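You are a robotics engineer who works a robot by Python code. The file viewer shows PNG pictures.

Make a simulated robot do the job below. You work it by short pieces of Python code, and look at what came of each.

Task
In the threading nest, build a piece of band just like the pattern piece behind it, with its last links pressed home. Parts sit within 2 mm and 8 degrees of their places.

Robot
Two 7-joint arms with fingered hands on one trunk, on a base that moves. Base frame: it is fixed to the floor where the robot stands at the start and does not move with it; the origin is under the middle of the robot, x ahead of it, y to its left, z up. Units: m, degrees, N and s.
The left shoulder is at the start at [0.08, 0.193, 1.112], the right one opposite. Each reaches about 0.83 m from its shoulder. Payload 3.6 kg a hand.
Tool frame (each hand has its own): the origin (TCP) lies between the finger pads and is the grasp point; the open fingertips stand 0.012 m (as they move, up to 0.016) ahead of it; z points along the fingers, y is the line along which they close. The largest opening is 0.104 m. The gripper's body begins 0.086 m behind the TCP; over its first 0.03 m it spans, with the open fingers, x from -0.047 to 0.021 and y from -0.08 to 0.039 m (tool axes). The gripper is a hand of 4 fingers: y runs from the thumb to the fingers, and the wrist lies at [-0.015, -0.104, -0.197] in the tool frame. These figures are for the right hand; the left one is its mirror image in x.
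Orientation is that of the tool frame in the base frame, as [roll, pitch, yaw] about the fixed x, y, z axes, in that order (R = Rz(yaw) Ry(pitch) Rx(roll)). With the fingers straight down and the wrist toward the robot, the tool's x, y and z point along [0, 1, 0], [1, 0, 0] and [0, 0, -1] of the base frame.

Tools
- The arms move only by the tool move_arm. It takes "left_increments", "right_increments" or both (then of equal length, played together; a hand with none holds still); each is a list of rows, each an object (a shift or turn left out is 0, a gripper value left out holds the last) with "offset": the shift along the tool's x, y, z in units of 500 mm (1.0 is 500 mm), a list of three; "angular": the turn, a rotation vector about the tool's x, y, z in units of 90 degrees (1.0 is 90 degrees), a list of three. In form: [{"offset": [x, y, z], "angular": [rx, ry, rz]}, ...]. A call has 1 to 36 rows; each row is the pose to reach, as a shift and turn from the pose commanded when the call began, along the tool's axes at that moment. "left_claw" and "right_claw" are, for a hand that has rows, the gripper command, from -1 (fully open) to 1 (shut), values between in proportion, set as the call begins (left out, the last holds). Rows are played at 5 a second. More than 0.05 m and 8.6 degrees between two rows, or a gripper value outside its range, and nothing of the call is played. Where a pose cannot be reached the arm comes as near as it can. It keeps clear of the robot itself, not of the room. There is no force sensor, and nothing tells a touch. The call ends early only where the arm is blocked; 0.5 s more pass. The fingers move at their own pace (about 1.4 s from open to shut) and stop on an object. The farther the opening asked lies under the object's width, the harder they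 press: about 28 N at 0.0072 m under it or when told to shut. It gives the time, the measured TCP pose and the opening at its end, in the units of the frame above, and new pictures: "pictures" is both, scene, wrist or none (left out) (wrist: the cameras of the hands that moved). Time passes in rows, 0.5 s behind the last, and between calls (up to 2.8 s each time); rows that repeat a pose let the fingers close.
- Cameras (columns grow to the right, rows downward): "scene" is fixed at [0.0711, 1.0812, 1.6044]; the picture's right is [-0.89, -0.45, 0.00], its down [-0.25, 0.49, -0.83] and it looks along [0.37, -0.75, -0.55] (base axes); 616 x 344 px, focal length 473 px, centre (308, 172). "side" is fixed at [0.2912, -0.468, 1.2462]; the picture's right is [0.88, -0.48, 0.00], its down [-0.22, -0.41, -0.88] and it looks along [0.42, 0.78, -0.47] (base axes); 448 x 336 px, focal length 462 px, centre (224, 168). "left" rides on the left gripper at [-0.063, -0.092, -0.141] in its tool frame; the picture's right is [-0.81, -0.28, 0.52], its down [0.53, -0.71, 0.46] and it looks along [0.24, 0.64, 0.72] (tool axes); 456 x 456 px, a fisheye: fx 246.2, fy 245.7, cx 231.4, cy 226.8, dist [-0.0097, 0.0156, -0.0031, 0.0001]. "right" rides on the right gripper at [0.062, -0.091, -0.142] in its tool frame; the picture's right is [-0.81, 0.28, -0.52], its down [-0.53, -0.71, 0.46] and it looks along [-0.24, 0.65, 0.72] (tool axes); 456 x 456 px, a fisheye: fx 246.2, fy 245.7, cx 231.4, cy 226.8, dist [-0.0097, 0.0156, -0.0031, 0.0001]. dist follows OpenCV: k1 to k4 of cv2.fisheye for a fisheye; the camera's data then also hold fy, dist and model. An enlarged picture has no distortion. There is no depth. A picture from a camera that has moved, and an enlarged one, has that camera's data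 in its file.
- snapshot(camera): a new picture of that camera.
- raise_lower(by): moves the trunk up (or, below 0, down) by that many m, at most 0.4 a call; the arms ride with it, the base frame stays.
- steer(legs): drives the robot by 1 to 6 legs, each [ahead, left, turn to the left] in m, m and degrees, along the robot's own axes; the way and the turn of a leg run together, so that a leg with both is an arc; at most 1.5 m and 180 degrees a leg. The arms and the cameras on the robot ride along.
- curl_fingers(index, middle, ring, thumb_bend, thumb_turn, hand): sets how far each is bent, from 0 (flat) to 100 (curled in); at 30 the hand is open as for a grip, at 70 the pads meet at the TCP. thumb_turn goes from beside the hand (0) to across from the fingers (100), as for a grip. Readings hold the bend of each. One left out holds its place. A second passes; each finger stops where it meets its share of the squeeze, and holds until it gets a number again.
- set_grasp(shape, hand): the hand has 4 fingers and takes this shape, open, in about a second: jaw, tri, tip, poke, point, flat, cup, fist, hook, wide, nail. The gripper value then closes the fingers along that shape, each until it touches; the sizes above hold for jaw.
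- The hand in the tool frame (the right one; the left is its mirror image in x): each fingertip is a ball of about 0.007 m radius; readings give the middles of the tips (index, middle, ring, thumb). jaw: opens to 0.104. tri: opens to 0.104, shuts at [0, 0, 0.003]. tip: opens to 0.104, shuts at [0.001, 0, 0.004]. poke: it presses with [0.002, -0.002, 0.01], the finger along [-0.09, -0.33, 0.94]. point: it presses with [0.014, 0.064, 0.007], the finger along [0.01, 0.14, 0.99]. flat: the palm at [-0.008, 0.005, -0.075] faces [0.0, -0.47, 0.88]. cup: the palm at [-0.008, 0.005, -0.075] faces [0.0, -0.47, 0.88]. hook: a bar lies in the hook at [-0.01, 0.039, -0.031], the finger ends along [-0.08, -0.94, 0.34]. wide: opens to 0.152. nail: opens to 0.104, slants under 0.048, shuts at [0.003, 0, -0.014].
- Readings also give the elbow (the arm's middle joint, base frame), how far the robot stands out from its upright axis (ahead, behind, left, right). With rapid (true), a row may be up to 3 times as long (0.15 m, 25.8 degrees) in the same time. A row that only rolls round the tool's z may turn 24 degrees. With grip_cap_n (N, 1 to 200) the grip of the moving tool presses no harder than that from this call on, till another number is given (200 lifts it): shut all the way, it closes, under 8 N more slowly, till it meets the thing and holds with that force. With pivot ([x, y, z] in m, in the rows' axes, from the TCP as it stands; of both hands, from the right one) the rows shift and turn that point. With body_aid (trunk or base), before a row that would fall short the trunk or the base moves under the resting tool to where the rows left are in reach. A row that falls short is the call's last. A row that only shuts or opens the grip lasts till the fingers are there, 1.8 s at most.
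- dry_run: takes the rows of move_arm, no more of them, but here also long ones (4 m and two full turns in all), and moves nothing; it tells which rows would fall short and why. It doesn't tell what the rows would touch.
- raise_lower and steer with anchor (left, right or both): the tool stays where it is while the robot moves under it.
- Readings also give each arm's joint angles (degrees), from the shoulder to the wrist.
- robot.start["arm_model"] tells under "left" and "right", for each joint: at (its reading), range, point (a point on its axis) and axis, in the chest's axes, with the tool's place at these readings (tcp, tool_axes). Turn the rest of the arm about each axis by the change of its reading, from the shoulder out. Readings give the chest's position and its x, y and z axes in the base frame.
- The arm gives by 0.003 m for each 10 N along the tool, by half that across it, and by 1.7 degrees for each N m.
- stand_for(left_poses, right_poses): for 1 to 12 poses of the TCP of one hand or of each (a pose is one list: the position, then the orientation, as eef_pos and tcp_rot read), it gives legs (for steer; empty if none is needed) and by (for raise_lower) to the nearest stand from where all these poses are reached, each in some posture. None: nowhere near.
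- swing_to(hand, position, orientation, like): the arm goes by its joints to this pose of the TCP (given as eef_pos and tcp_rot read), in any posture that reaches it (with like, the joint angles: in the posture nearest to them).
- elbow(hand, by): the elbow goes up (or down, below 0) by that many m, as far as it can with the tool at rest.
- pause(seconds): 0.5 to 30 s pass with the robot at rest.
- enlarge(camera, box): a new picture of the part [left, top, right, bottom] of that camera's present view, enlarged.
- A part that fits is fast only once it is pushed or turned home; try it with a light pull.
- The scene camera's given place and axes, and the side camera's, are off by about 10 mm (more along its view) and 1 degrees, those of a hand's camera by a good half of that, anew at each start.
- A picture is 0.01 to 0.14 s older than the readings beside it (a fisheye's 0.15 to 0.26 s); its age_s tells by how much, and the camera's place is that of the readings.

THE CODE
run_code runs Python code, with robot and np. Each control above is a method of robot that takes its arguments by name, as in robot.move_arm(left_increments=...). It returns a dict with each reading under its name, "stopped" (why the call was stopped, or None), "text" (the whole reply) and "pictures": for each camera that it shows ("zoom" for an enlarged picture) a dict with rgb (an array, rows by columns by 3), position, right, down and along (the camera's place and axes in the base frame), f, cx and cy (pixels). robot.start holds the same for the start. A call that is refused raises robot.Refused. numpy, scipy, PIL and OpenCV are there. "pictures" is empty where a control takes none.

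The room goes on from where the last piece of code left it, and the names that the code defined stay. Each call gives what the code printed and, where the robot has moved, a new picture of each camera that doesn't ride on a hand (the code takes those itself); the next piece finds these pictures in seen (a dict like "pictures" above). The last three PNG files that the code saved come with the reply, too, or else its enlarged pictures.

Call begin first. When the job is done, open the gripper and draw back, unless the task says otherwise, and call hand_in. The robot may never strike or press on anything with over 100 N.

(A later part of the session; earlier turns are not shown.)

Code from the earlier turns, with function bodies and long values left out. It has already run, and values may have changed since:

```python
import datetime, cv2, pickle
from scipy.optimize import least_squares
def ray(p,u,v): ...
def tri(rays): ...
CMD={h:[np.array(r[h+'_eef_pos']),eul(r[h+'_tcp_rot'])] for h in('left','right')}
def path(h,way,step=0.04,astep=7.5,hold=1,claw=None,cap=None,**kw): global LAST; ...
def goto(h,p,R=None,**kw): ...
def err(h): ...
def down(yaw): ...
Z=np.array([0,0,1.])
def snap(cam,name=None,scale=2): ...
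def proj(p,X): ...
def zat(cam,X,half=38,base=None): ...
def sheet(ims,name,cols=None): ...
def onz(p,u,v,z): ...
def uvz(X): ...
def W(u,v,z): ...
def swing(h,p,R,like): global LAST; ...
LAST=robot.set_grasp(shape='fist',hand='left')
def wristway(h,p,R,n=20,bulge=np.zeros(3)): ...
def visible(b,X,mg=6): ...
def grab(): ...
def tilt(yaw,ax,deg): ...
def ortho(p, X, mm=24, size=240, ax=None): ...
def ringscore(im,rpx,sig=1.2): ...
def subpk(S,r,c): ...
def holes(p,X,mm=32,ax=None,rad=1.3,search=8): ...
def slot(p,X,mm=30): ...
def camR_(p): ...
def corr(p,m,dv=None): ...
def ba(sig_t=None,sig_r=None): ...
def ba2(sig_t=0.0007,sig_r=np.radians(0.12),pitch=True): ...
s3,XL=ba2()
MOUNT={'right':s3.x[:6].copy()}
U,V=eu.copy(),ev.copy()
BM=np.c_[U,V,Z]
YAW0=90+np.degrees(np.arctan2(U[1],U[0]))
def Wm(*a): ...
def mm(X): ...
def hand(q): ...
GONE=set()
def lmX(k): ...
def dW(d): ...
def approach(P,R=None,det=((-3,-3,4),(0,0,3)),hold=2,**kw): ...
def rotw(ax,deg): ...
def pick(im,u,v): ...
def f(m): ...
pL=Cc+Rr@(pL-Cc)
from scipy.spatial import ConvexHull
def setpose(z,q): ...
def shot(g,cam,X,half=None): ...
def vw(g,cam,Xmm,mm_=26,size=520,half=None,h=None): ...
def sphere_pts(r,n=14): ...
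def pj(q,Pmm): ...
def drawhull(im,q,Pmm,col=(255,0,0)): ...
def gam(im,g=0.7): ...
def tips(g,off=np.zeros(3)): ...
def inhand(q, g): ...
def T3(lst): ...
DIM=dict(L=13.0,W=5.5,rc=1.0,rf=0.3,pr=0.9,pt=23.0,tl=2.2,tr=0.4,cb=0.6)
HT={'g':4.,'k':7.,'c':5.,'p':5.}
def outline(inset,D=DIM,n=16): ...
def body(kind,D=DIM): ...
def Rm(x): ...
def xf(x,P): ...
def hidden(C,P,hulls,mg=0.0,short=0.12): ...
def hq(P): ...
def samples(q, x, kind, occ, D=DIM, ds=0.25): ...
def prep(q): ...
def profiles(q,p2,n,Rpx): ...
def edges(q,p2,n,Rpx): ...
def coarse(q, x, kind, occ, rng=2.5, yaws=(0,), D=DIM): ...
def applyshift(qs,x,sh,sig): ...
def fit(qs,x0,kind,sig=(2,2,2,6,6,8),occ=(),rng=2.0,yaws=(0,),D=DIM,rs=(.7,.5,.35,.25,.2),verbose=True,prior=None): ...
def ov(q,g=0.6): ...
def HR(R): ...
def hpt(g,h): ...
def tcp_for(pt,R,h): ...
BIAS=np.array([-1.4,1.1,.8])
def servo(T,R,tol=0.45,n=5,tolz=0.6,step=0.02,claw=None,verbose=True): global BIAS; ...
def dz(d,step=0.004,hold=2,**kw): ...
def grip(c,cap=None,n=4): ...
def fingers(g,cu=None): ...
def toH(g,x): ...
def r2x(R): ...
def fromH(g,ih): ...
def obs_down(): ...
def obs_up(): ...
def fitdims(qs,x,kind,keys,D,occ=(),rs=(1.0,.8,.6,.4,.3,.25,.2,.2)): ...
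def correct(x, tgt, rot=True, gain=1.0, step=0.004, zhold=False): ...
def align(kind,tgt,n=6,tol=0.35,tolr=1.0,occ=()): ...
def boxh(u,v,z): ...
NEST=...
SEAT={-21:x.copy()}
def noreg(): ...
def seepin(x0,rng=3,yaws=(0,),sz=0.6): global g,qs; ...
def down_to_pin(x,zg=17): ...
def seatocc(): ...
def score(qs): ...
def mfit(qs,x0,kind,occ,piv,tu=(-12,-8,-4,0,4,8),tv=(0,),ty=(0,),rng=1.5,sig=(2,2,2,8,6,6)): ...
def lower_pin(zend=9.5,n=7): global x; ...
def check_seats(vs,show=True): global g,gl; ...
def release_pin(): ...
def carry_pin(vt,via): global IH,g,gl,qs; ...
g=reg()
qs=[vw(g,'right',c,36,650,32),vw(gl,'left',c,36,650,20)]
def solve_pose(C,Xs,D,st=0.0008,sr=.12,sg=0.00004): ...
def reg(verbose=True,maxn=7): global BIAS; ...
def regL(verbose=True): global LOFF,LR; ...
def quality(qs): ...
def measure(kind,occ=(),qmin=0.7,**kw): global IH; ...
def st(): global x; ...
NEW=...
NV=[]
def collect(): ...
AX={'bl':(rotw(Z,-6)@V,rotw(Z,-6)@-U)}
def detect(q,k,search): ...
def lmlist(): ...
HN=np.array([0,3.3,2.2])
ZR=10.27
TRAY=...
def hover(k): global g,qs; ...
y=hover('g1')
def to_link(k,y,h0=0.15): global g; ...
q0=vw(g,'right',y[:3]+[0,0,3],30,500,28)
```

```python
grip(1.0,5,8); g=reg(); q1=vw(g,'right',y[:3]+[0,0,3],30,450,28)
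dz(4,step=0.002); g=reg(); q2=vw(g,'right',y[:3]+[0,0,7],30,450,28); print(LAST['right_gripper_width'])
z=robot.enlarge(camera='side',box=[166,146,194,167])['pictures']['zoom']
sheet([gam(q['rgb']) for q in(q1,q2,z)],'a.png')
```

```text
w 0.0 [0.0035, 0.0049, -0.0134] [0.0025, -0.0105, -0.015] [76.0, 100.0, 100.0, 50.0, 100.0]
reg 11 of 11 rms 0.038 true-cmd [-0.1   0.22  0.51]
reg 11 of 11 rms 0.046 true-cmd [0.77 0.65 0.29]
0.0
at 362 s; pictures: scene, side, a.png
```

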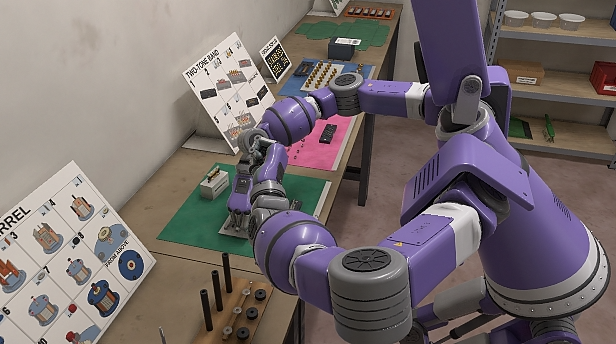

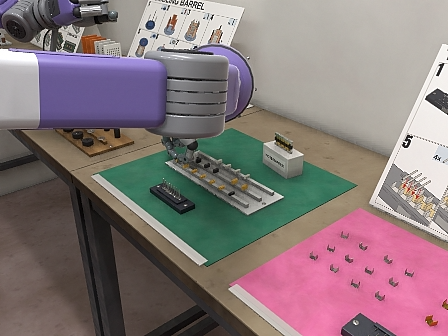

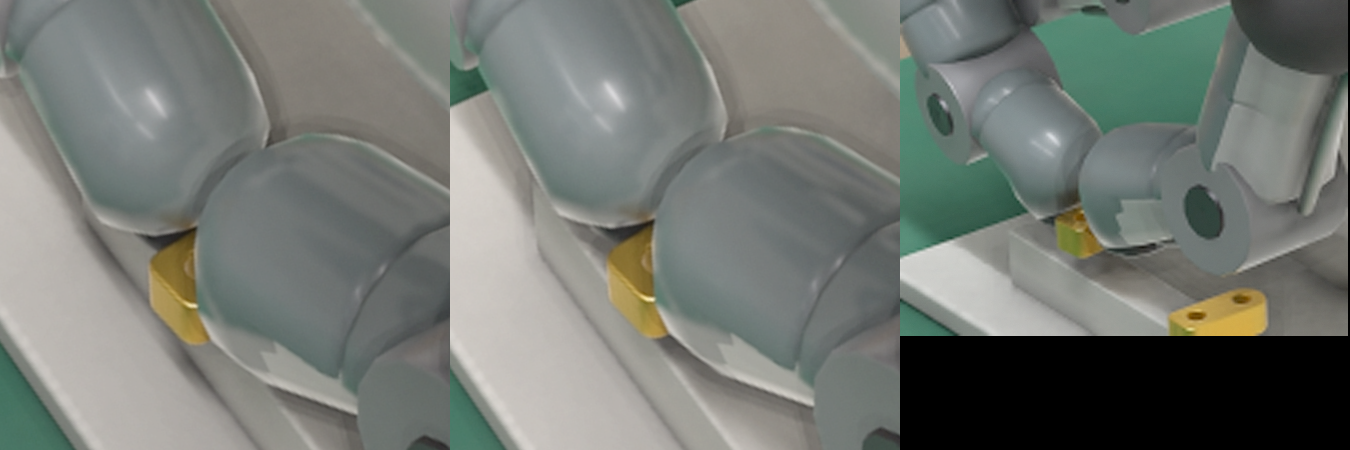

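```python
import inspect
def rebase(q,ga,gb):
    R=gb['R']@ga['R'].T; z=dict(q); z['position']=gb['p']+R@(q['position']-ga['p'])
    for k in('right','down','along'): z[k]=R@q[k]
    return z
_samples0=samples
def samples(q,x,kind,occ,D=DIM,ds=0.2):
    if kind=='p': return _samples0(q,x,kind,occ,D)
    C=mm(q['position']); sc=q['f']/np.linalg.norm(x[:3]-C); b=body(kind,D)[0]; H=D.get('H',HT[kind]); Cl=Rm(x).T@(C-x[:3]); out=[]
    p2=pj(q,xf(x,b)); h=ConvexHull(p2).vertices; i0=h;i1=np.roll(h,-1); seg=p2[i1]-p2[i0]; ln=np.linalg.norm(seg,axis=1); cum=np.r_[0,np.cumsum(ln)]
    s=np.arange(0,cum[-1],ds*sc); k=np.searchsorted(cum,s,'right')-1; t=(s-cum[k])/ln[k]
    out.append((b[i0[k]]*(1-t[:,None])+b[i1[k]]*t[:,None],np.c_[seg[k,1],-seg[k,0]]/ln[k,None],np.zeros(len(s),int),np.c_[i0[k],i1[k],t]))
    el=Cl[2]/np.linalg.norm(Cl); zh=H-.1 if(el>.2 and kind!='c') else(.1 if el<-.2 else None)
    if zh is not None:
        a=np.linspace(0,2*np.pi,24,endpoint=False)
        for v in(3.5,-3.5):
            Pl=np.c_[1.25*np.cos(a),v+1.25*np.sin(a),np.full(24,zh)]; p2=pj(q,xf(x,Pl)); tg=np.roll(p2,-1,0)-np.roll(p2,1,0); n=np.c_[tg[:,1],-tg[:,0]]; n/=np.linalg.norm(n,axis=1)[:,None]
            out.append((Pl,n,np.full(24,-1),np.zeros((24,3))))
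    Pl,n,bi,idx=[np.concatenate(z) for z in zip(*out)]
    p2=pj(q,xf(x,Pl)); Hh,Ww=q['rgb'].shape[:2]; ok=(p2[:,0]>8)&(p2[:,1]>8)&(p2[:,0]<Ww-8)&(p2[:,1]<Hh-8)
    if occ: ok&=~hidden(C,xf(x,Pl),occ,.1,.3)
    return Pl[ok],n[ok],bi[ok],idx[ok],sc
def reg(verbose=True,maxn=7):
    global BIAS
    b=snap('right'); bc=corr(b,MOUNT['right']); pm=hand(bc)[0]; p2=CMD['right'][0]+dW(BIAS); bc['position']=bc['position']+p2-pm
    ks=[k for k in lmlist() if visible(bc,lmX(k),8) and np.linalg.norm(lmX(k)-bc['position'])<0.46][:maxn]
    Zs={k:zat('right',lmX(k),26,bc) for k in ks}; ok=False
    for search in(2.5,4):
        obs=[]
        for k in ks:
            try: obs+=detect(setpose(Zs[k],bc),k,search)
            except Exception as e: pass
        if len(obs)<3: break
        x,e,use=solve_pose(bc['position'],np.array([o[0] for o in obs]),np.array([o[1] for o in obs]))
        q=corr(bc,np.zeros(6),x); p,R=hand(q)
        ok=use.sum()>=max(3,.7*len(obs)) and np.linalg.norm(p-p2)<0.0035 and np.degrees(np.linalg.norm(x[3:]))<0.5
        if ok: break
    if not ok: raise RuntimeError('right registration doubtful %s %d'%(ks,len(obs)))
    BIAS=0.5*BIAS+0.5*(p-CMD['right'][0])@BM*1000
    if verbose: print('reg',use.sum(),'of',len(obs),'rms %.3f'%np.sqrt((e[use]**2).mean()),'true-cmd',((p-CMD['right'][0])@BM*1000).round(2))
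    return {'b':b,'p':p,'R':R,'bc':q,'n':use.sum()}
IH=(np.array([-1.5,3.3,1.7]),np.eye(3))
dz(16,step=0.005)
path('right',[(Wm(80,80,55),None),(Wm(20,-30,110),down(YAW0+50)),(Wm(10,-35,180),down(YAW0+50))],step=0.015,astep=5,hold=2)
obs_down()
BV=[]
for yaw in(50,0):
    goto('right',Wm(10,-35,180),down(YAW0+yaw),astep=5,hold=3); g=reg(); gl=regL(); c=hpt(g,IH[0]); BV.append((vw(gl,'left',c+[0,0,2],26,560,15),g))
qr=vw(g,'right',c+[0,0,2],26,560,26)
sheet([gam(q['rgb']) for q,_ in BV]+[gam(qr['rgb'])],'a.png'); print(LAST['right_fingertips'])
```

```text
reg 10 of 10 rms 0.040 true-cmd [-1.16  0.79 -0.05]
regL 13 of 13 rms 0.056 cam [-48.77 243.34  97.25]
reg 11 of 11 rms 0.038 true-cmd [-1.56  1.1  -0.14]
regL 13 of 13 rms 0.048 cam [-48.9  243.15  97.09]
[[0.004, 0.0063, -0.0123], [-0.0088, -0.0025, -0.0569], [-0.0257, -0.0056, -0.0643], [0.0032, -0.0098, -0.0153]]
at 374 s; pictures: scene, side, a.png
```

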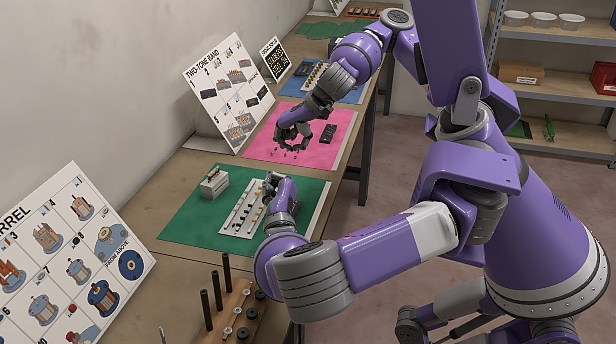

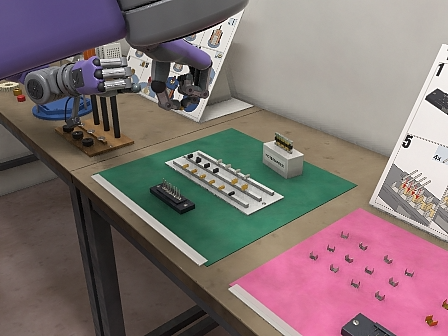

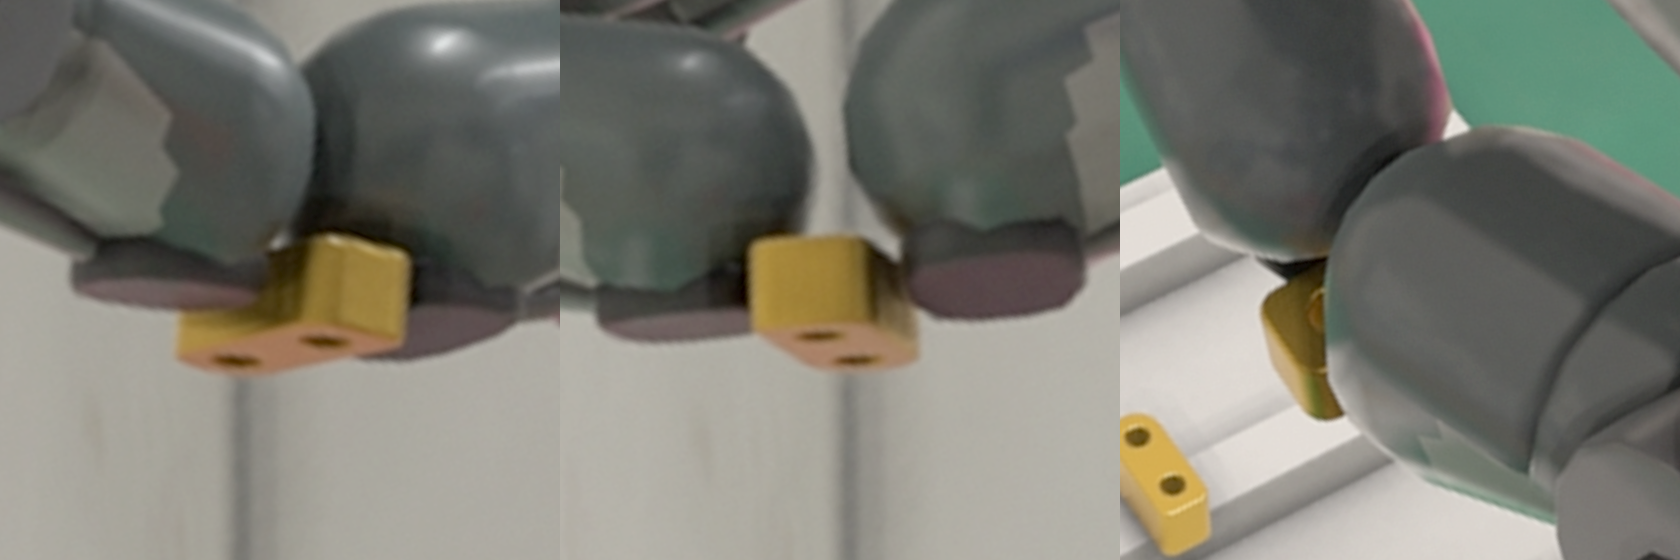

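```python
FING={'cu':None,'c':0.}
def fingers(g,cu=None):
    T=np.array(LAST['right_fingertips'])*1000; cu=cu or FING['cu'] or (T[0,1]-T[3,1])/2-0.5; c=FING['c'] if FING['cu'] else 0; out=[]
    for s,z,kv,zn in((1,9.6,3.4,2.2),(-1,11.0,5.5,2.8)):
        a=np.linspace(0,2*np.pi,16,endpoint=False)
        nail=np.array([[c+s*(cu-.9)+4.3*np.cos(t),3.3+4.3*np.sin(t),h] for t in a for h in(zn,4.8)])
        P=np.vstack([sphere_pts(7.3,9)+[c+s*cu,3.4,z],sphere_pts(7.5,8)+[c+s*(cu+20),kv,z+6],nail])
        out.append(hq(mm(g['p'])+P@HR(g['R']).T))
    return out
def fit_below(kind):
    global IH,qs
    qs=[rebase(q,ga,g) for q,ga in BV][::-1]+[qr]; FING.update(cu=8.2 if kind!='k' else 9.2,c=IH[0][0])
    x=mfit(qs,fromH(g,IH),kind,fingers(g),[0,0,2],tu=(-6,0,6),tv=(0,),ty=(-5,0,5),rng=2.0,sig=(2,2,2,8,8,8)); IH=toH(g,x); FING['c']=IH[0][0]
    x=fit(qs,x,kind,sig=(2,2,2,8,8,8),occ=fingers(g),rng=0,rs=(.35,.25,.2)); IH=toH(g,x); print('in hand',IH[0].round(2),r2x(IH[1]).round(1))
    return x
x=fit_below('g'); sheet([ov(q)[140:460,80:480] for q in qs],'a.png')
```

```text
fit [  6.94 -30.85 180.3   -5.19  -5.51   0.9 ] sd [0.08 0.05 0.04 0.46 1.25 0.83] ['47/107', '103/169', '69/78']
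fit [  6.95 -30.84 180.3   -5.18  -5.59   0.99] sd [0.09 0.05 0.04 0.46 1.25 0.87] ['46/107', '104/169', '68/78']
in hand [-1.5   3.05  0.45] [-5.2 -5.3  1.1]
at 374 s; pictures: a.png
```

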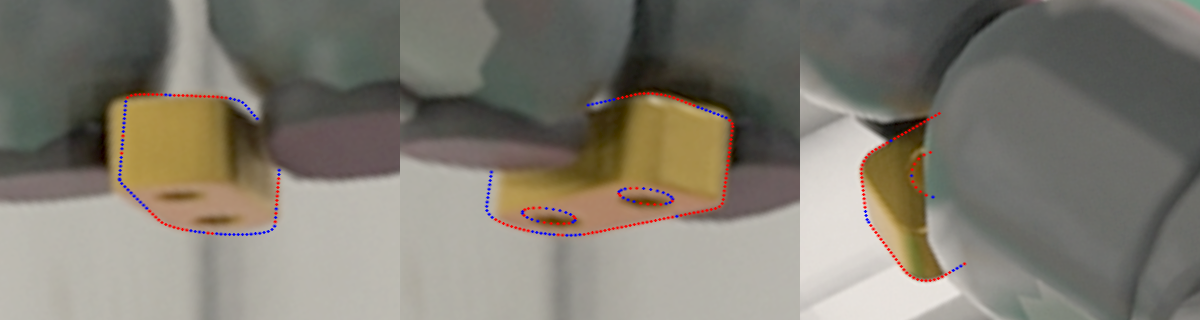

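```python
def fit(qs,x0,kind,sig=(2,2,2,6,6,8),occ=(),rng=2.0,yaws=(0,),D=DIM,rs=(.7,.5,.35,.25,.2),verbose=True,prior=None):
    sig=np.array(sig,float); x0=np.array(x0,float); x=x0.copy(); occ=list(occ); fr=[i for i,q in enumerate(qs) if 'free' in q]
    if prior is not None: x0=np.array(prior,float)
    if rng:
        for i in fr: qs[i]['cx'],qs[i]['cy']=qs[i]['free']
        cs=[coarse(qs[0],x,kind,occ,rng,yaws,D)]; x[5]+=cs[0][2]; cs+=[coarse(q,x,kind,occ,rng,(0,),D) for q in qs[1:]]
        tg=[pj(q,x[:3]+[0,0,2])[0]+c[1] for q,c in zip(qs,cs)]
        x=applyshift(qs,x,[c[1] for c in cs],sig)
        for i in fr:
            d=tg[i]-pj(qs[i],x[:3]+[0,0,2])[0]; qs[i]['cx']+=d[0]; qs[i]['cy']+=d[1]
    for R in rs:
        data=[]
        for q in qs:
            Pl,n,bi,idx,sc=samples(q,x,kind,occ,D); p2=pj(q,xf(x,Pl)); off,w=edges(q,p2,n,max(3,int(R*sc))); data.append((q,Pl,n,p2+off[:,None]*n,w,sc))
        def f(y):
            sh={i:y[6+2*j:8+2*j] for j,i in enumerate(fr)}
            r=[((pj(q,xf(y[:6],Pl))+sh.get(i,0)*sc-t)*n).sum(1)/sc*w/0.1 for i,(q,Pl,n,t,w,sc) in enumerate(data)]
            pr=[np.tile((sh[i]+(np.array([qs[i]['cx'],qs[i]['cy']])-qs[i]['free'])/data[i][5])/0.8,6) for i in fr]
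            return np.concatenate(r+[np.tile((y[:6]-x0)/sig,6)]+pr)
        s=least_squares(f,np.r_[x,np.zeros(2*len(fr))],loss='cauchy',f_scale=max(R*2.5,.7)); x=s.x[:6]
        for j,i in enumerate(fr): qs[i]['cx']+=s.x[6+2*j]*data[i][5]; qs[i]['cy']+=s.x[7+2*j]*data[i][5]
    sd=np.sqrt(np.diag(np.linalg.inv(s.jac.T@s.jac)))[:6]*2.5; info=[]
    for q,Pl,n,t,w,sc in data:
        e=np.abs(((pj(q,xf(x,Pl))-t)*n).sum(1))/sc; q['fit']=(pj(q,xf(x,Pl)),(e<0.12)&(w>0.2)); info.append('%d/%d'%(q['fit'][1].sum(),len(e)))
    if verbose: print('fit',x.round(2),'sd',sd.round(2),info)
    return x
def mfit(qs,x0,kind,occ,piv,tu=(-12,-8,-4,0,4,8),tv=(0,),ty=(0,),rng=1.5,sig=(2,2,2,8,6,6)):
    best=None
    for a in tu:
      for b in tv:
        for c in ty:
            R=Rm([0,0,0,a,b,c]); P=xf(x0,[piv])[0]; y=np.r_[P+R@(x0[:3]-P),r2x(R@Rm(x0))]
            y=fit(qs,y,kind,sig=sig,occ=occ,rng=rng,rs=(.8,.5,.35,.25),verbose=False); s=score(qs)
            if best is None or s>best[0]: best=(s,y,[(q['cx'],q['cy']) for q in qs])
    for q,c in zip(qs,best[2]): q['cx'],q['cy']=c
    return fit(qs,best[1],kind,sig=sig,occ=occ,rng=0,rs=(.35,.25,.2))
for q,_ in BV: q['free']=np.array([q['cx'],q['cy']])
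IH=(IH[0],np.eye(3)); x=fit_below('g'); print([(q['cx'],q['cy']) for q in qs]); sheet([ov(q)[140:460,80:480] for q in qs],'a.png')
```

```text
fit [  6.61 -30.94 180.24  -6.74  -0.01  -3.34] sd [0.34 0.19 0.49 0.46 1.23 0.73] ['81/105', '95/119', '74/79']
fit [  6.6  -30.94 180.23  -6.75   0.08  -3.35] sd [0.34 0.19 0.49 0.46 1.22 0.73] ['83/108', '91/116', '72/78']
in hand [-1.84  2.96  0.38] [-6.8  0.4 -3.3]
[(np.float64(270.4497234808857), np.float64(277.36993781773623)), (np.float64(282.3451920508944), np.float64(281.3197609908415)), (280.0, 280.0)]
at 374 s; pictures: a.png
```

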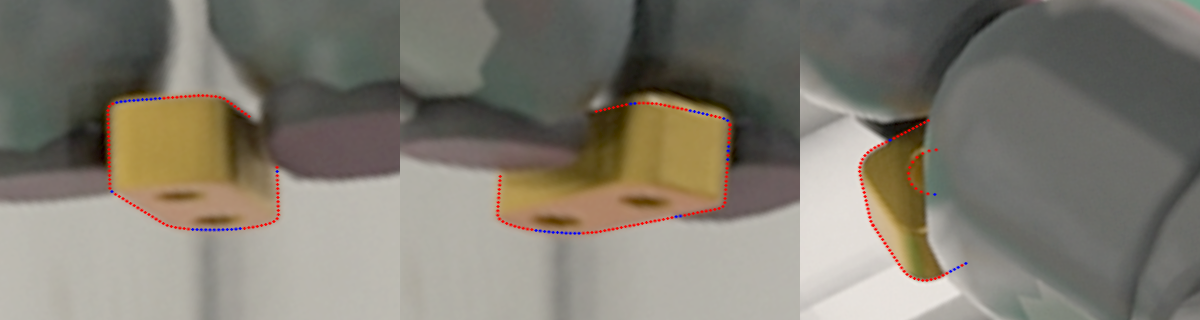

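```python
src=inspect.getsource if False else None
def samples(q,x,kind,occ,D=DIM,ds=0.2):
    if kind=='p': return _samples0(q,x,kind,occ,D)
    C=mm(q['position']); sc=q['f']/np.linalg.norm(x[:3]-C); b=body(kind,D)[0]; H=D.get('H',HT[kind]); Cl=Rm(x).T@(C-x[:3]); out=[]
    p2=pj(q,xf(x,b)); h=ConvexHull(p2).vertices; i0=h;i1=np.roll(h,-1); seg=p2[i1]-p2[i0]; ln=np.linalg.norm(seg,axis=1); cum=np.r_[0,np.cumsum(ln)]
    s=np.arange(0,cum[-1],ds*sc); k=np.searchsorted(cum,s,'right')-1; t=(s-cum[k])/ln[k]
    out.append((b[i0[k]]*(1-t[:,None])+b[i1[k]]*t[:,None],np.c_[seg[k,1],-seg[k,0]]/ln[k,None],np.zeros(len(s),int),np.c_[i0[k],i1[k],t]))
    el=Cl[2]/np.linalg.norm(Cl); zh=H-.1 if(el>.2 and kind!='c') else(.03 if el<-.1 else None)
    if zh is not None:
        a=np.linspace(0,2*np.pi,24,endpoint=False); rh=1.25 if zh>1 else 1.1
        for v in(3.5,-3.5):
            Pl=np.c_[rh*np.cos(a),v+rh*np.sin(a),np.full(24,zh)]; p2=pj(q,xf(x,Pl)); tg=np.roll(p2,-1,0)-np.roll(p2,1,0); n=np.c_[tg[:,1],-tg[:,0]]; n/=np.linalg.norm(n,axis=1)[:,None]
            out.append((Pl,n,np.full(24,-1),np.zeros((24,3))))
    Pl,n,bi,idx=[np.concatenate(z) for z in zip(*out)]
    p2=pj(q,xf(x,Pl)); Hh,Ww=q['rgb'].shape[:2]; ok=(p2[:,0]>8)&(p2[:,1]>8)&(p2[:,0]<Ww-8)&(p2[:,1]<Hh-8)
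    if occ: ok&=~hidden(C,xf(x,Pl),occ,.1,.3)
    return Pl[ok],n[ok],bi[ok],idx[ok],sc
def f(a):
    y=np.r_[x[:3],a[0],0,a[1]]; P=xf(y,[[0,3.5,0],[0,-3.5,0]])
    return np.r_[np.diff(pj(qs[0],P),axis=0)[0]-[40,24],np.diff(pj(qs[1],P),axis=0)[0]-[-87,19]]
s=least_squares(f,[0,0]); print('pitch,yaw from holes',s.x,s.fun)
IH=(IH[0],np.eye(3)); x=fit_below('g'); print([(q['cx'],q['cy']) for q in qs]); sheet([ov(q)[140:460,80:480] for q in qs],'a.png')
```

```text
pitch,yaw from holes [-6.5525 -3.9816] [ 0.0306  0.7413  0.1766 -0.7345]
fit [  6.61 -30.95 180.2   -6.7    0.28  -3.3 ] sd [0.34 0.19 0.49 0.4  1.12 0.71] ['125/156', '130/164', '73/78']
fit [  6.61 -30.95 180.2   -6.7    0.31  -3.31] sd [0.34 0.19 0.49 0.4  1.11 0.71] ['124/156', '131/164', '73/78']
in hand [-1.84  2.95  0.35] [-6.8  0.6 -3.2]
[(np.float64(270.9777535033913), np.float64(277.59187992737134)), (np.float64(282.4926062981041), np.float64(280.6479598564512)), (280.0, 280.0)]
at 374 s; pictures: a.png
```

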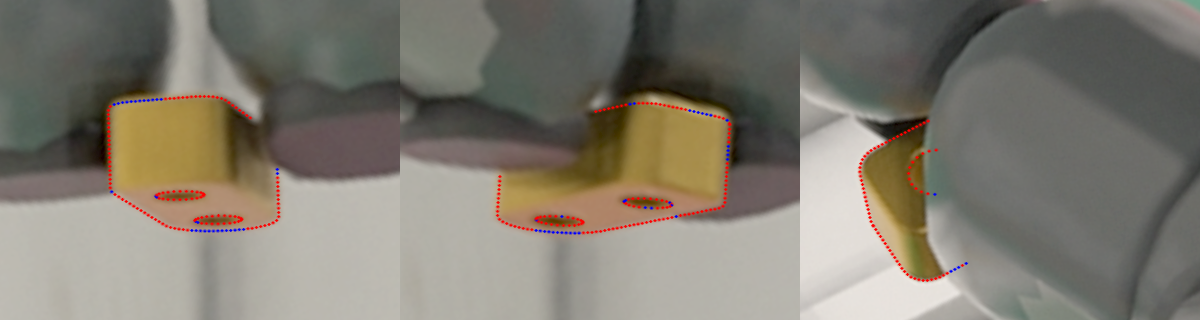

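```python
def pins():
    P=[xf(SEAT[v],[[0,s,DIM['pt']]])[0] for v in sorted(SEAT) for s in(-3.5,3.5)]
    return np.array(P)
def target(i,h):
    P=pins(); a,b=P[i],P[i+1]; c=(a+b)/2
    return np.array([c[0],c[1],max(a[2],b[2])+h,0,0,np.degrees(np.arctan2(-(b-a)[0],(b-a)[1]))])
def mlink(kind,occ=(),verbose=True,rng=0.8,sig=(1,1,1,.7,.7,.7)):
    global IH,g,gl,qs
    g=reg(False); gl=regL(False); x0=fromH(g,IH); c=x0[:3]+[0,0,0]; qs=[vw(g,'right',c,26,560,26),vw(gl,'left',c,26,560,15)]
    x=fit(qs,x0,kind,sig=sig,occ=fingers(g)+list(occ),rng=rng,rs=(.5,.35,.25,.2),verbose=verbose,prior=np.r_[x0[:3],fromH(g,IH0)[3:]]); IH=toH(g,x)
    return x
IH0=IH; print(pins().round(2))
tg=target(1,6); print(tg)
correct(x,tg+[0,0,25,0,0,0],step=0.02); dz(-25,step=0.008)
x=mlink('g',seatocc()); print(IH[0],r2x(IH[1]))
sheet([ov(q) for q in qs],'a.png')
```

```text
[[  0.04 -24.38  33.15]
 [ -0.1  -17.38  33.14]
 [ -0.28 -10.09  33.21]
 [ -0.29  -3.09  33.21]
 [ -0.27   3.22  33.19]
 [ -0.18  10.22  33.2 ]
 [ -0.29  17.86  33.21]
 [ -0.26  24.86  33.19]]
[ -0.1871 -13.737   39.2139   0.       0.       1.4003]
fit [ -0.58 -14.44  39.51   0.51   0.44   1.66] sd [0.13 0.08 0.06 0.52 0.71 0.7 ] ['44/77', '79/144']
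[-2.2373  2.8596  0.1993] [-6.2108  0.589  -3.1546]
at 377 s; pictures: scene, side, a.png
```

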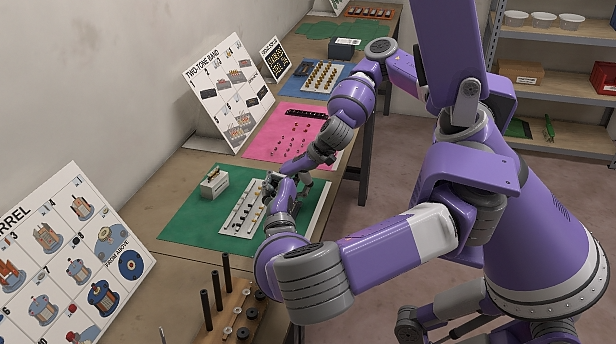

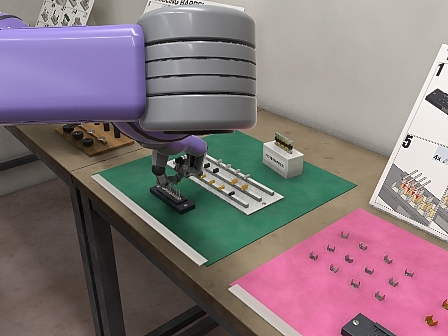

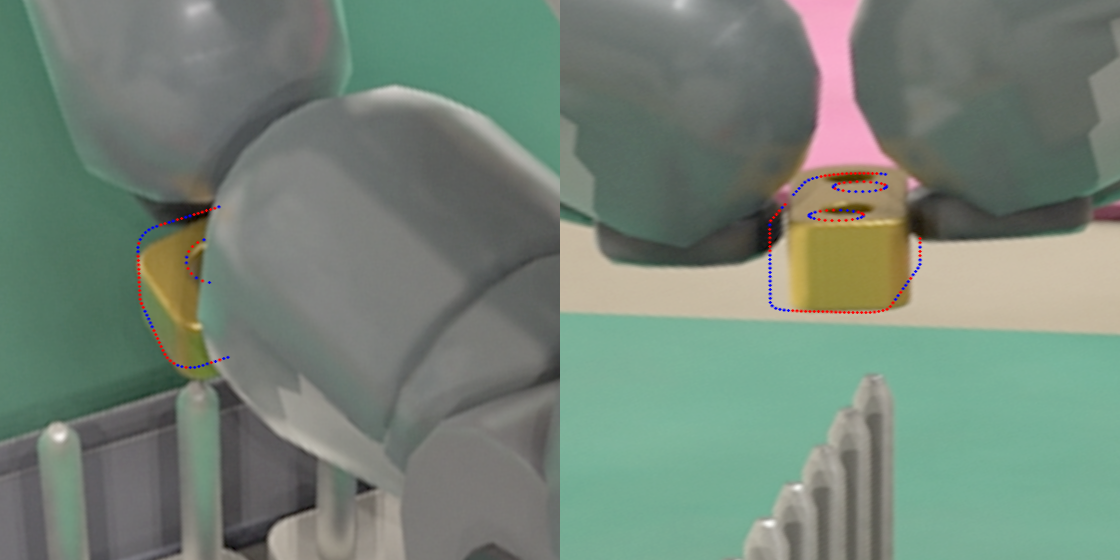

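```python
def mlink(kind,occ=(),verbose=True,multi=False,qmin=.62):
    global IH,g,gl,qs
    g=reg(False); gl=regL(False); x0=fromH(g,IH); c=x0[:3]+[0,0,1]; qs=[vw(g,'right',c,26,560,26),vw(gl,'left',c,26,560,15)]; oc=fingers(g)+list(occ)
    x=fit(qs,x0,kind,sig=(1,1,1,3,3,3),occ=oc,rng=0,rs=(.45,.35,.25,.2),verbose=False)
    if multi or quality(qs)<.78:
        s0=score(qs); x1=x; x=mfit(qs,x0,kind,oc,[0,0,2],tu=(-5,0,5),ty=(-9,0,9),rng=1.3,sig=(2,2,2,6,6,8),verbose=False)
        if score(qs)<s0: x=fit(qs,x1,kind,sig=(1,1,1,3,3,3),occ=oc,rng=0,rs=(.25,.2),verbose=False)
    IH=toH(g,x); FING['c']=IH[0][0]
    if verbose: print(x.round(2),[round(q['fit'][1].mean(),2) for q in qs],'IH',IH[0].round(2),r2x(IH[1]).round(1),'t-c',(mm(g['p'])-mm(CMD['right'][0])).round(2))
    if quality(qs)<qmin: sheet([ov(q) for q in qs],'a.png'); raise RuntimeError('poor fit')
    return x
_mfit=mfit
def mfit(*a,verbose=True,**k):
    import io,contextlib
    if verbose: return _mfit(*a,**k)
    with contextlib.redirect_stdout(io.StringIO()): return _mfit(*a,**k)
x=mlink('g',seatocc(),multi=True); a0=[ov(q)[100:420,80:440] for q in qs]
for i in range(3):
    LAST=robot.pause(seconds=2); x=mlink('g',seatocc()); print(LAST['right_fingertips'][0],LAST['right_fingertips'][3])
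sheet(a0+[ov(q)[100:420,80:440] for q in qs],'a.png')
```

```text
[ -0.72 -14.38  39.8   -1.31   1.19  10.49] [np.float64(0.91), np.float64(0.81)] IH [-2.38  2.98  0.47] [-8.   1.5  5.6] t-c [-1.55  0.5   0.31]
[ -0.69 -14.37  39.81  -1.22   0.95  10.32] [np.float64(0.87), np.float64(0.82)] IH [-2.39  2.97  0.44] [-7.9  1.3  5.5] t-c [-1.5   0.51  0.35]
[0.004, 0.0063, -0.0123] [0.0032, -0.0098, -0.0153]
[ -0.69 -14.37  39.81  -1.25   1.13  10.43] [np.float64(0.89), np.float64(0.8)] IH [-2.4   2.97  0.46] [-7.9  1.5  5.5] t-c [-1.49  0.51  0.33]
[0.004, 0.0063, -0.0123] [0.0032, -0.0098, -0.0153]
[ -0.69 -14.38  39.8   -1.21   0.97  10.37] [np.float64(0.9), np.float64(0.83)] IH [-2.39  2.97  0.46] [-7.9  1.3  5.5] t-c [-1.5   0.5   0.33]
[0.0052, 0.0043, -0.0128] [0.0032, -0.0098, -0.0153]
at 383 s; pictures: scene, side, a.png
```

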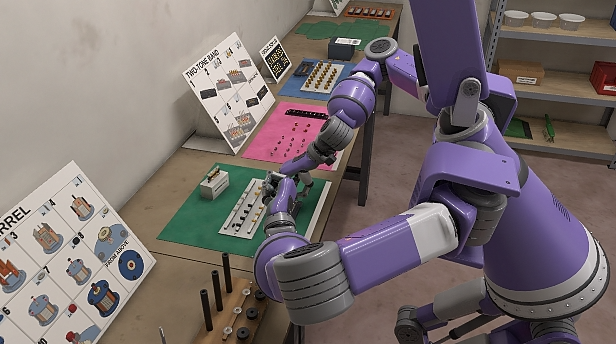

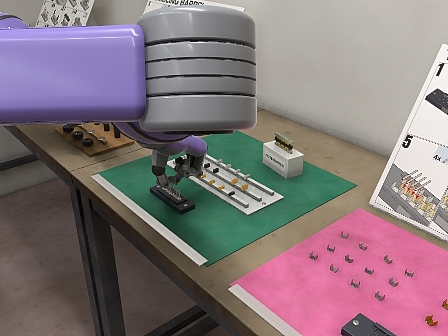

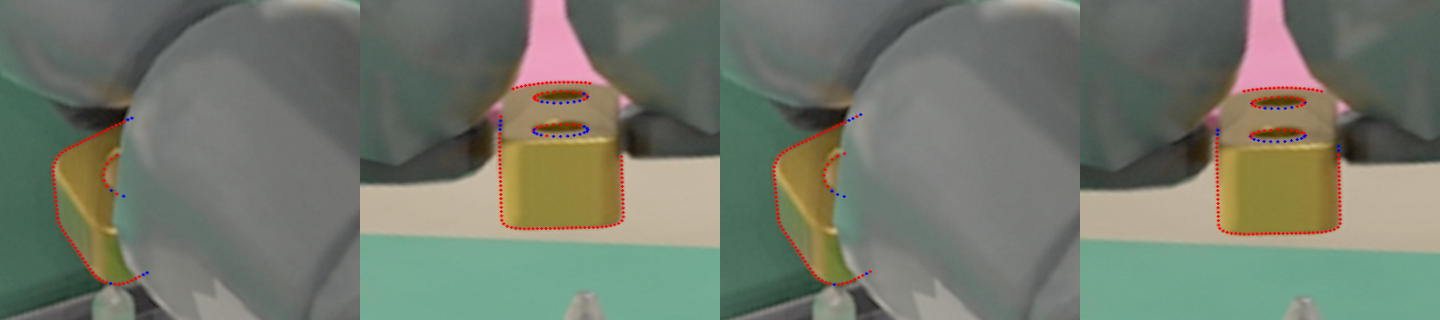

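```python
def holeerr(x,i):
    P=pins(); Hs=xf(x,[[0,-3.5,0],[0,3.5,0]]); return (Hs-P[i:i+2])
def alink(kind,i,h,n=6,tol=.3,tolr=1.5,occ=None):
    global x
    occ=seatocc() if occ is None else occ; tg=target(i,h)
    for it in range(n):
        e=tg-x; e[3:5]=tg[3:5]-x[3:5]
        if np.hypot(*e[:2])<tol and abs(e[2])<.75 and np.abs(e[3:]).max()<tolr: break
        correct(x,tg,rot=np.abs(e[3:]).max()>tolr*.8,gain=.9 if np.linalg.norm(e[:3])<1.5 else 1,zhold=abs(e[2])<.6); x=mlink(kind,occ)
    print('hole errors',holeerr(x,i).round(2).tolist())
    return np.hypot(*(tg-x)[:2])
alink('g',1,4.5,n=2,tol=.6); alink('g',1,1.6)
sheet([ov(q) for q in qs],'a.png')
```

```text
[  0.21 -13.53  37.65  -0.21   0.21   0.7 ] [np.float64(0.84), np.float64(0.88)] IH [-2.54  3.32  0.48] [-7.9  1.6  4.9] t-c [-0.99  0.35  0.21]
hole errors [[0.35, 0.36, 4.52], [0.44, 0.06, 4.42]]
[  0.18 -13.67  35.05  -0.06   0.72   0.32] [np.float64(0.75), np.float64(0.91)] IH [-2.49  3.24  0.22] [-7.7  2.1  4.6] t-c [-0.68  0.46  0.72]
[ -0.68 -14.04  35.13  -0.12   0.83   0.39] [np.float64(0.61), np.float64(0.89)] IH [-2.57  3.24  0.19] [-7.8  2.3  4.7] t-c [-1.14  0.14  0.83]
Traceback (most recent call last):
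  File "code90", line 13, in <module>
    alink('g',1,4.5,n=2,tol=.6); alink('g',1,1.6)
                                 ~~~~~^^^^^^^^^^^
  File "code90", line 10, in alink
    correct(x,tg,rot=np.abs(e[3:]).max()>tolr*.8,gain=.9 if np.linalg.norm(e[:3])<1.5 else 1,zhold=abs(e[2])<.6); x=mlink(kind,occ)
                                                                                                                    ~~~~~^^^^^^^^^^
  File "code89", line 11, in mlink
    if quality(qs)<qmin: sheet([ov(q) for q in qs],'a.png'); raise RuntimeError('poor fit')
                                                             ^^^^^^^^^^^^^^^^^^^^^^^^^^^^^^
RuntimeError: poor fit
at 385 s; pictures: scene, side, a.png
```

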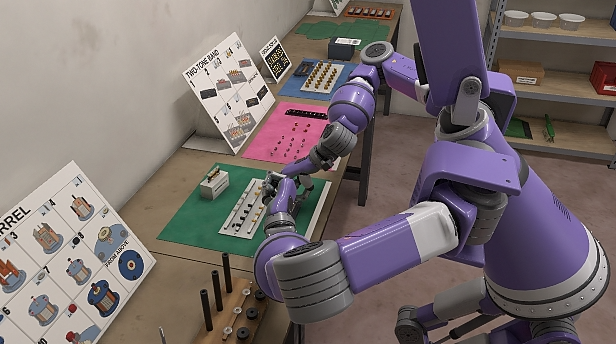

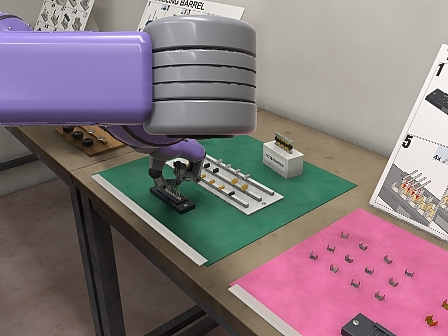

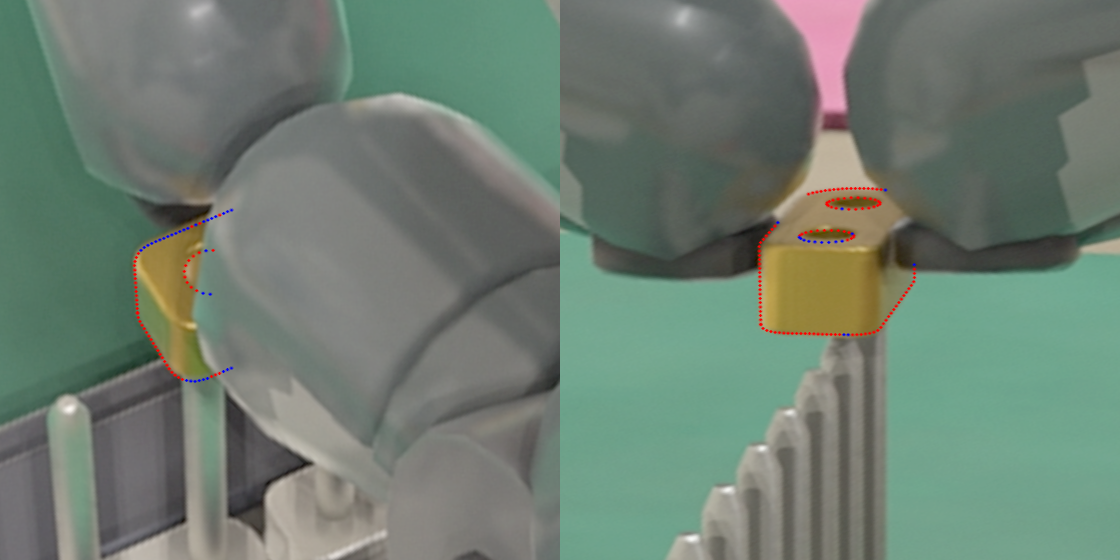

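```python
def fingers(g,cu=None):
    T=np.array(LAST['right_fingertips'])*1000; cu=cu or FING['cu'] or (T[0,1]-T[3,1])/2-0.5; c=FING['c'] if FING['cu'] else 0; out=[]
    for s,z,kv,zn in((1,9.6,3.4,2.2),(-1,11.0,5.5,2.8)):
        a=np.linspace(0,2*np.pi,16,endpoint=False)
        nail=np.array([[c+s*(cu-.9)+4.3*np.cos(t),3.3+4.3*np.sin(t),h] for t in a for h in(zn,4.8)])
        P=np.vstack([sphere_pts(7.3,12)+[c+s*cu,3.4,z],sphere_pts(7.3,12)+[c+s*(cu+.5),3.4+(1.7 if s<0 else 0),z],sphere_pts(7.5,8)+[c+s*(cu+20),kv+1,z+6],nail])
        out.append(hq(mm(g['p'])+P@HR(g['R']).T))
    return out
def tie(q,occ,zmin=26):
    HP={v:[hq(xf(x,b)) for b in body('p')[1:]] for v,x in SEAT.items()}; tot=np.zeros(2)
    for R in(.4,.25):
        A=[];b=[];Wt=[]
        for v,xs in SEAT.items():
            try: Pl,n,bi,idx,sc=_samples0(q,xs,'p',occ+[h for w in HP if w!=v for h in HP[w]],DIM,.15)
            except Exception: continue
            m=Pl[:,2]+xs[2]>zmin
            if m.sum()<3: continue
            off,w=edges(q,pj(q,xf(xs,Pl[m])),n[m],max(3,int(R*sc))); A.append(n[m]); b.append(off); Wt.append(w)
        if not A: return tot,0
        A=np.vstack(A);b=np.concatenate(b);Wt=np.concatenate(Wt)
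        s=least_squares(lambda d:np.r_[(A@d-b)*Wt/2,(d+tot)/1.5],np.zeros(2),loss='cauchy').x; q['cx']+=s[0];q['cy']+=s[1]; tot+=s
    return tot/sc,len(b)
def mlink(kind,occ=(),verbose=True,multi=False,qmin=.62,zmin=26):
    global IH,g,gl,qs
    g=reg(False); gl=regL(False); x0=fromH(g,IH); c=x0[:3]+[0,1,-1]; qs=[vw(g,'right',c,28,600,26),vw(gl,'left',c,28,600,15)]; fg=fingers(g); oc=fg+list(occ)
    ts=[tie(q,fg+[hq(xf(x0,body(kind)[0]*1.08))],zmin) for q in qs]
    x=fit(qs,x0,kind,sig=(1,1,1,3,3,3),occ=oc,rng=0,rs=(.45,.35,.25,.2),verbose=False)
    if multi or quality(qs)<.78:
        s0=score(qs); x1=x; x=mfit(qs,x0,kind,oc,[0,0,2],tu=(-5,0,5),ty=(-9,0,9),rng=1.3,sig=(2,2,2,6,6,8),verbose=False)
        if score(qs)<s0: x=fit(qs,x1,kind,sig=(1,1,1,3,3,3),occ=oc,rng=0,rs=(.25,.2),verbose=False)
    IH=toH(g,x); FING['c']=IH[0][0]
    if verbose: print(x.round(2),[round(float(q['fit'][1].mean()),2) for q in qs],'IH',IH[0].round(2),r2x(IH[1]).round(1),'t-c',(mm(g['p'])-mm(CMD['right'][0])).round(2),'tie',np.r_[ts[0][0],ts[1][0]].round(2))
    if quality(qs)<qmin: sheet([ov(q) for q in qs],'a.png'); raise RuntimeError('poor fit')
    return x
x=mlink('g',seatocc(),multi=True,qmin=0)
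x1,D4=fitdims(qs,x,'g',['H'],dict(DIM,H=4.0),fingers(g)+seatocc(),rs=(.4,.3,.25,.2))
ims=[]
for q in qs:
    im=ov(q)
    for P in pins(): cv2.circle(im,tuple((pj(q,P)[0]).astype(int)),2,(255,255,0),-1)
    ims.append(im)
sheet(ims,'a.png')
```

```text
[ -0.68 -13.97  35.24  -0.21   0.62   0.41] [0.85, 0.9] IH [-2.56  3.33  0.31] [-7.9  2.1  4.7] t-c [-1.14  0.14  0.81] tie [ 0.03 -0.03 -0.01  0.11]
[ -0.67 -13.98  35.24  -0.26   0.65   0.42] {'H': 3.99}
at 385 s; pictures: a.png
```

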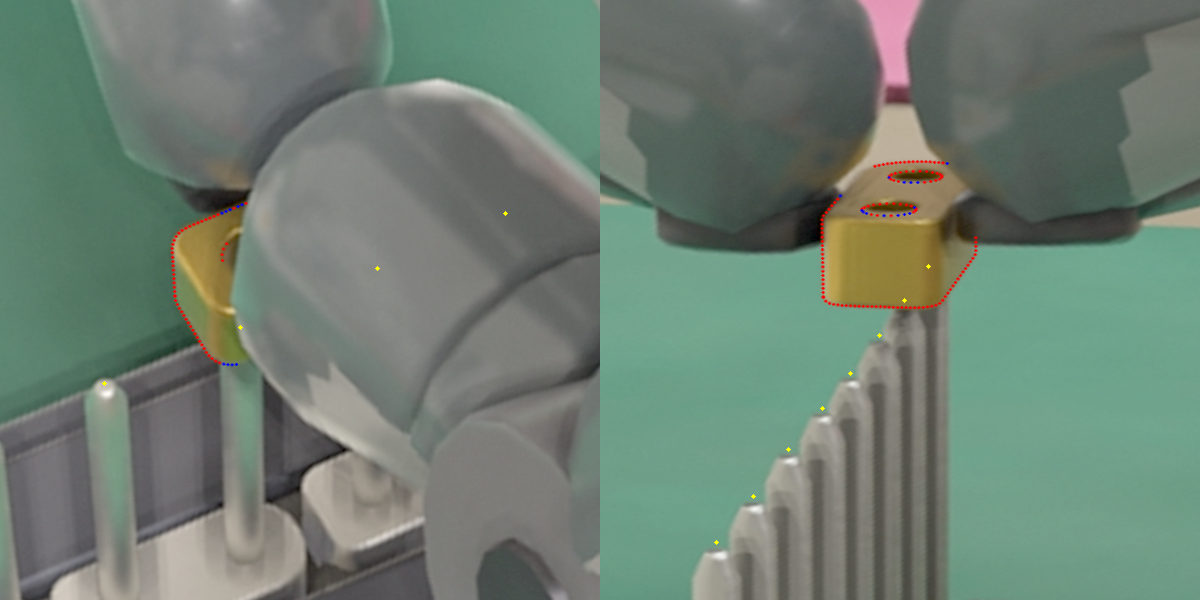

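```python
def body(kind,D=DIM):
    H=D.get('H',HT[kind]); rf=D['rf']; P=[]
    for t in np.linspace(0,np.pi/2,4):
        o=outline(rf*(1-np.cos(t)),D); P.append(np.c_[o,np.full(len(o),H-rf+rf*np.sin(t))])
        rb=D['cb'] if kind=='p' else rf
        o=outline(rb*(1-np.cos(t)),D); P.append(np.c_[o,np.full(len(o),rb-rb*np.sin(t))])
    B=[np.vstack(P)]
    if kind=='p':
        a=np.linspace(0,2*np.pi,24,endpoint=False)
        for v in(3.5,-3.5):
            B.append(np.vstack([np.c_[r*np.cos(a),v+r*np.sin(a),np.full(24,z)] for r,z in((D['pr'],H),(D['pr'],D['pt']-D['tl']),(D['tr'],D['pt']-.1),(D['tr']-.1,D['pt']))]))
    return B
DIM.update(pt=24.5,tr=.52,tl=1.5)
c=SEAT[21][:3]+[0,0,12]; qq=[vw(g,'right',c,36,650,32),vw(gl,'left',c,36,650,20)]
xs,D5=fitdims(qq,SEAT[21],'p',['pt','tr','tl'],DIM,NEST+fingers(g),rs=(.4,.3,.25,.2))
DIM.update(pt=D5['pt'],tr=D5['tr'],tl=D5['tl'])
for v in SEAT: SEAT[v][2]=xs[2]
x=mlink('g',seatocc()); alink('g',1,1.5,n=5)
sheet([ov(q)[100:500,100:500] for q in qs],'a.png')
```

```text
[-0.25 21.29  8.28 -0.07  0.02 -0.17] {'pt': 24.69, 'tr': 0.48, 'tl': 1.34}
[ -0.67 -13.97  35.25  -0.21   0.69   0.47] [0.92, 0.88] IH [-2.56  3.33  0.32] [-7.9  2.2  4.7] t-c [-1.14  0.14  0.81] tie [ 0.03 -0.03 -0.03  0.12]
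[  0.28 -13.63  33.62   1.79   0.98   0.9 ] [1.0, 0.79] IH [-2.46  3.37  0.24] [-5.9  2.5  5.2] t-c [-0.73  0.22 -0.04] tie [ 0.03 -0.03  0.05  0.11]
[ -0.18 -14.11  35.05   0.68   0.2    2.14] [1.0, 0.78] IH [-2.42  3.34  0.25] [-5.7  2.6  5.9] t-c [-0.81 -0.13  0.6 ] tie [ 0.02 -0.02  0.    0.13]
[ -0.23 -14.05  35.34  -1.68  -0.22   0.93] [1.0, 0.89] IH [-2.58  3.36  0.61] [-8.   2.1  4.8] t-c [-0.68 -0.4   0.54] tie [ 0.    0.01 -0.01  0.13]
[ -0.18 -13.75  34.26  -0.35  -0.71   1.56] [0.98, 0.85] IH [-2.53  3.39  0.46] [-7.9  1.8  4.7] t-c [-0.7  -0.42  0.43] tie [ 0.07 -0.02 -0.02  0.12]
hole errors [[0.01, 0.13, 1.32], [0.0, -0.16, 1.28]]
at 388 s; pictures: scene, side, a.png
```

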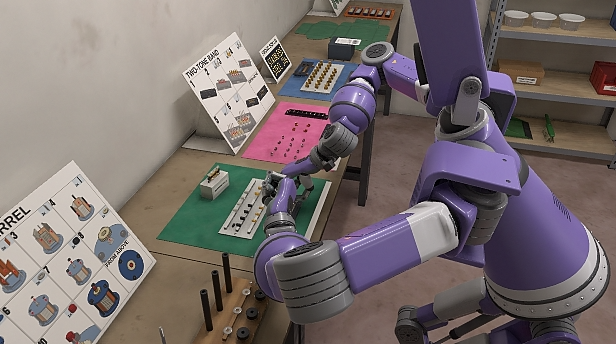

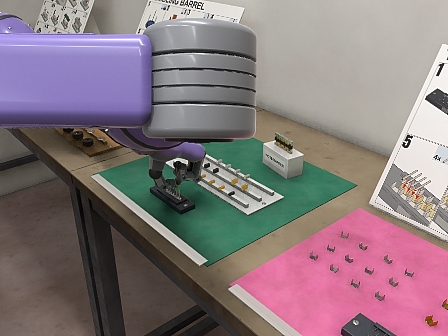

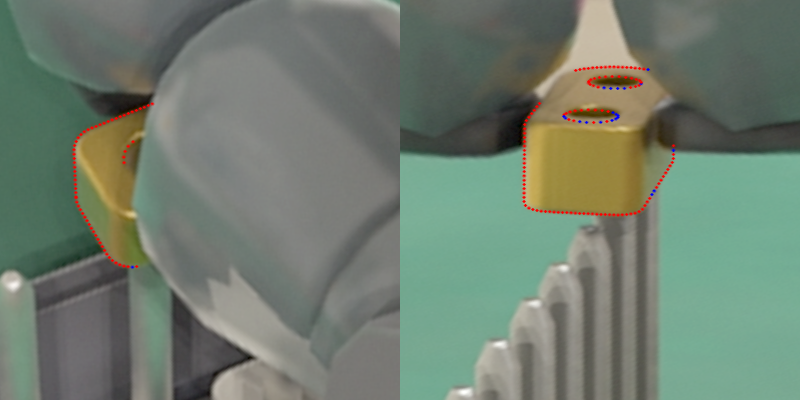

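```python
def plunge(kind,steps,zmin=26):
    global x
    for d in steps:
        z0=x[2]; ih=IH; dz(-d,step=0.0015); x=mlink(kind,seatocc(),qmin=.45,zmin=zmin)
        if IH[0][2]-ih[0][2]>.6 or np.abs(x[3:5]).max()>7: print('resisting'); return False
    return True
plunge('g',[1.5,1.5,1.5,2])
sheet([ov(q)[60:540,60:540] for q in qs],'a.png')
```

```text
[ -0.67 -13.52  32.37  -0.04  -3.17  -6.31] [0.8, 0.48] IH [-2.32  3.57  0.01] [-7.6 -0.7 -3.1] t-c [-1.43 -0.41  0.43] tie [ 0.03 -0.02  0.    0.12]
[ -0.78 -13.15  31.54   0.8   -4.89 -11.04] [0.8, 0.56] IH [-2.79  3.74  0.86] [-6.7 -2.4 -7.7] t-c [-1.03 -0.12  0.25] tie [-0.06 -0.17  0.02  0.16]
resisting
at 391 s; pictures: scene, side, a.png
```

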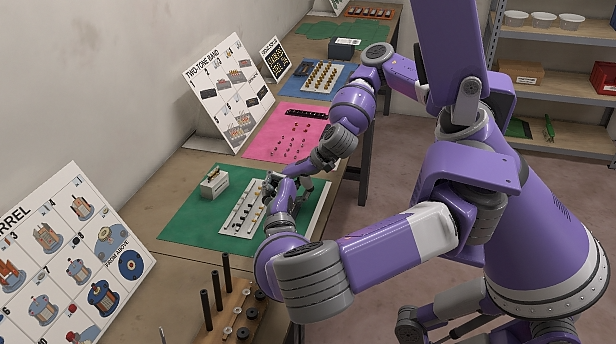

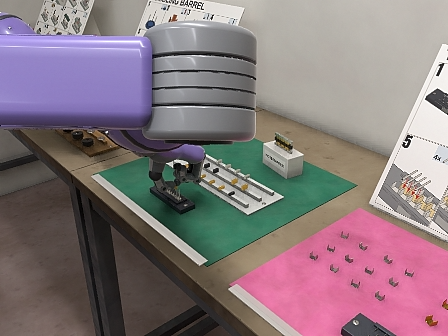

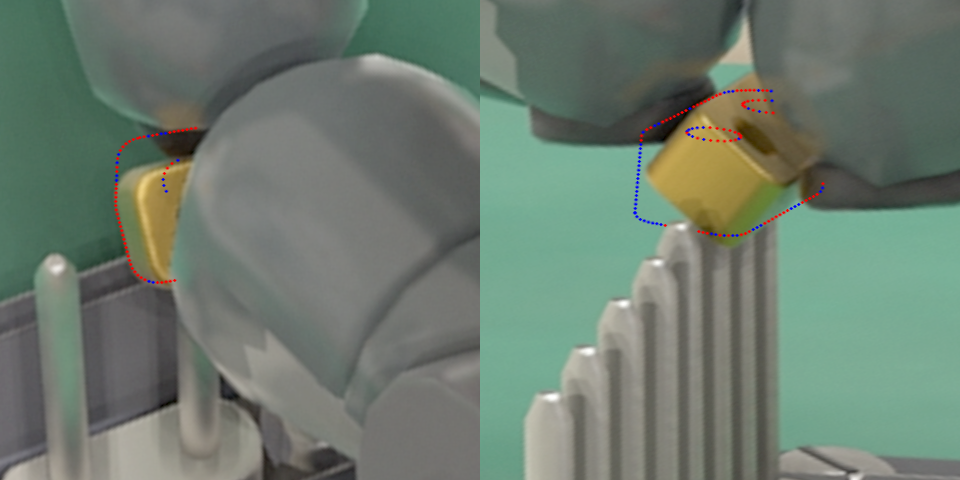

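```python
dz(7,step=0.0015); g=reg(); gl=regL(); c=hpt(g,IH[0]); qs=[vw(g,'right',c,28,450,26),vw(gl,'left',c,28,450,15)]
sheet([gam(q['rgb']) for q in qs],'a.png')
```

```text
reg 12 of 12 rms 0.021 true-cmd [-1.01 -0.15 -0.23]
regL 13 of 13 rms 0.057 cam [-48.93 243.24  97.11]
at 392 s; pictures: scene, side, a.png
```

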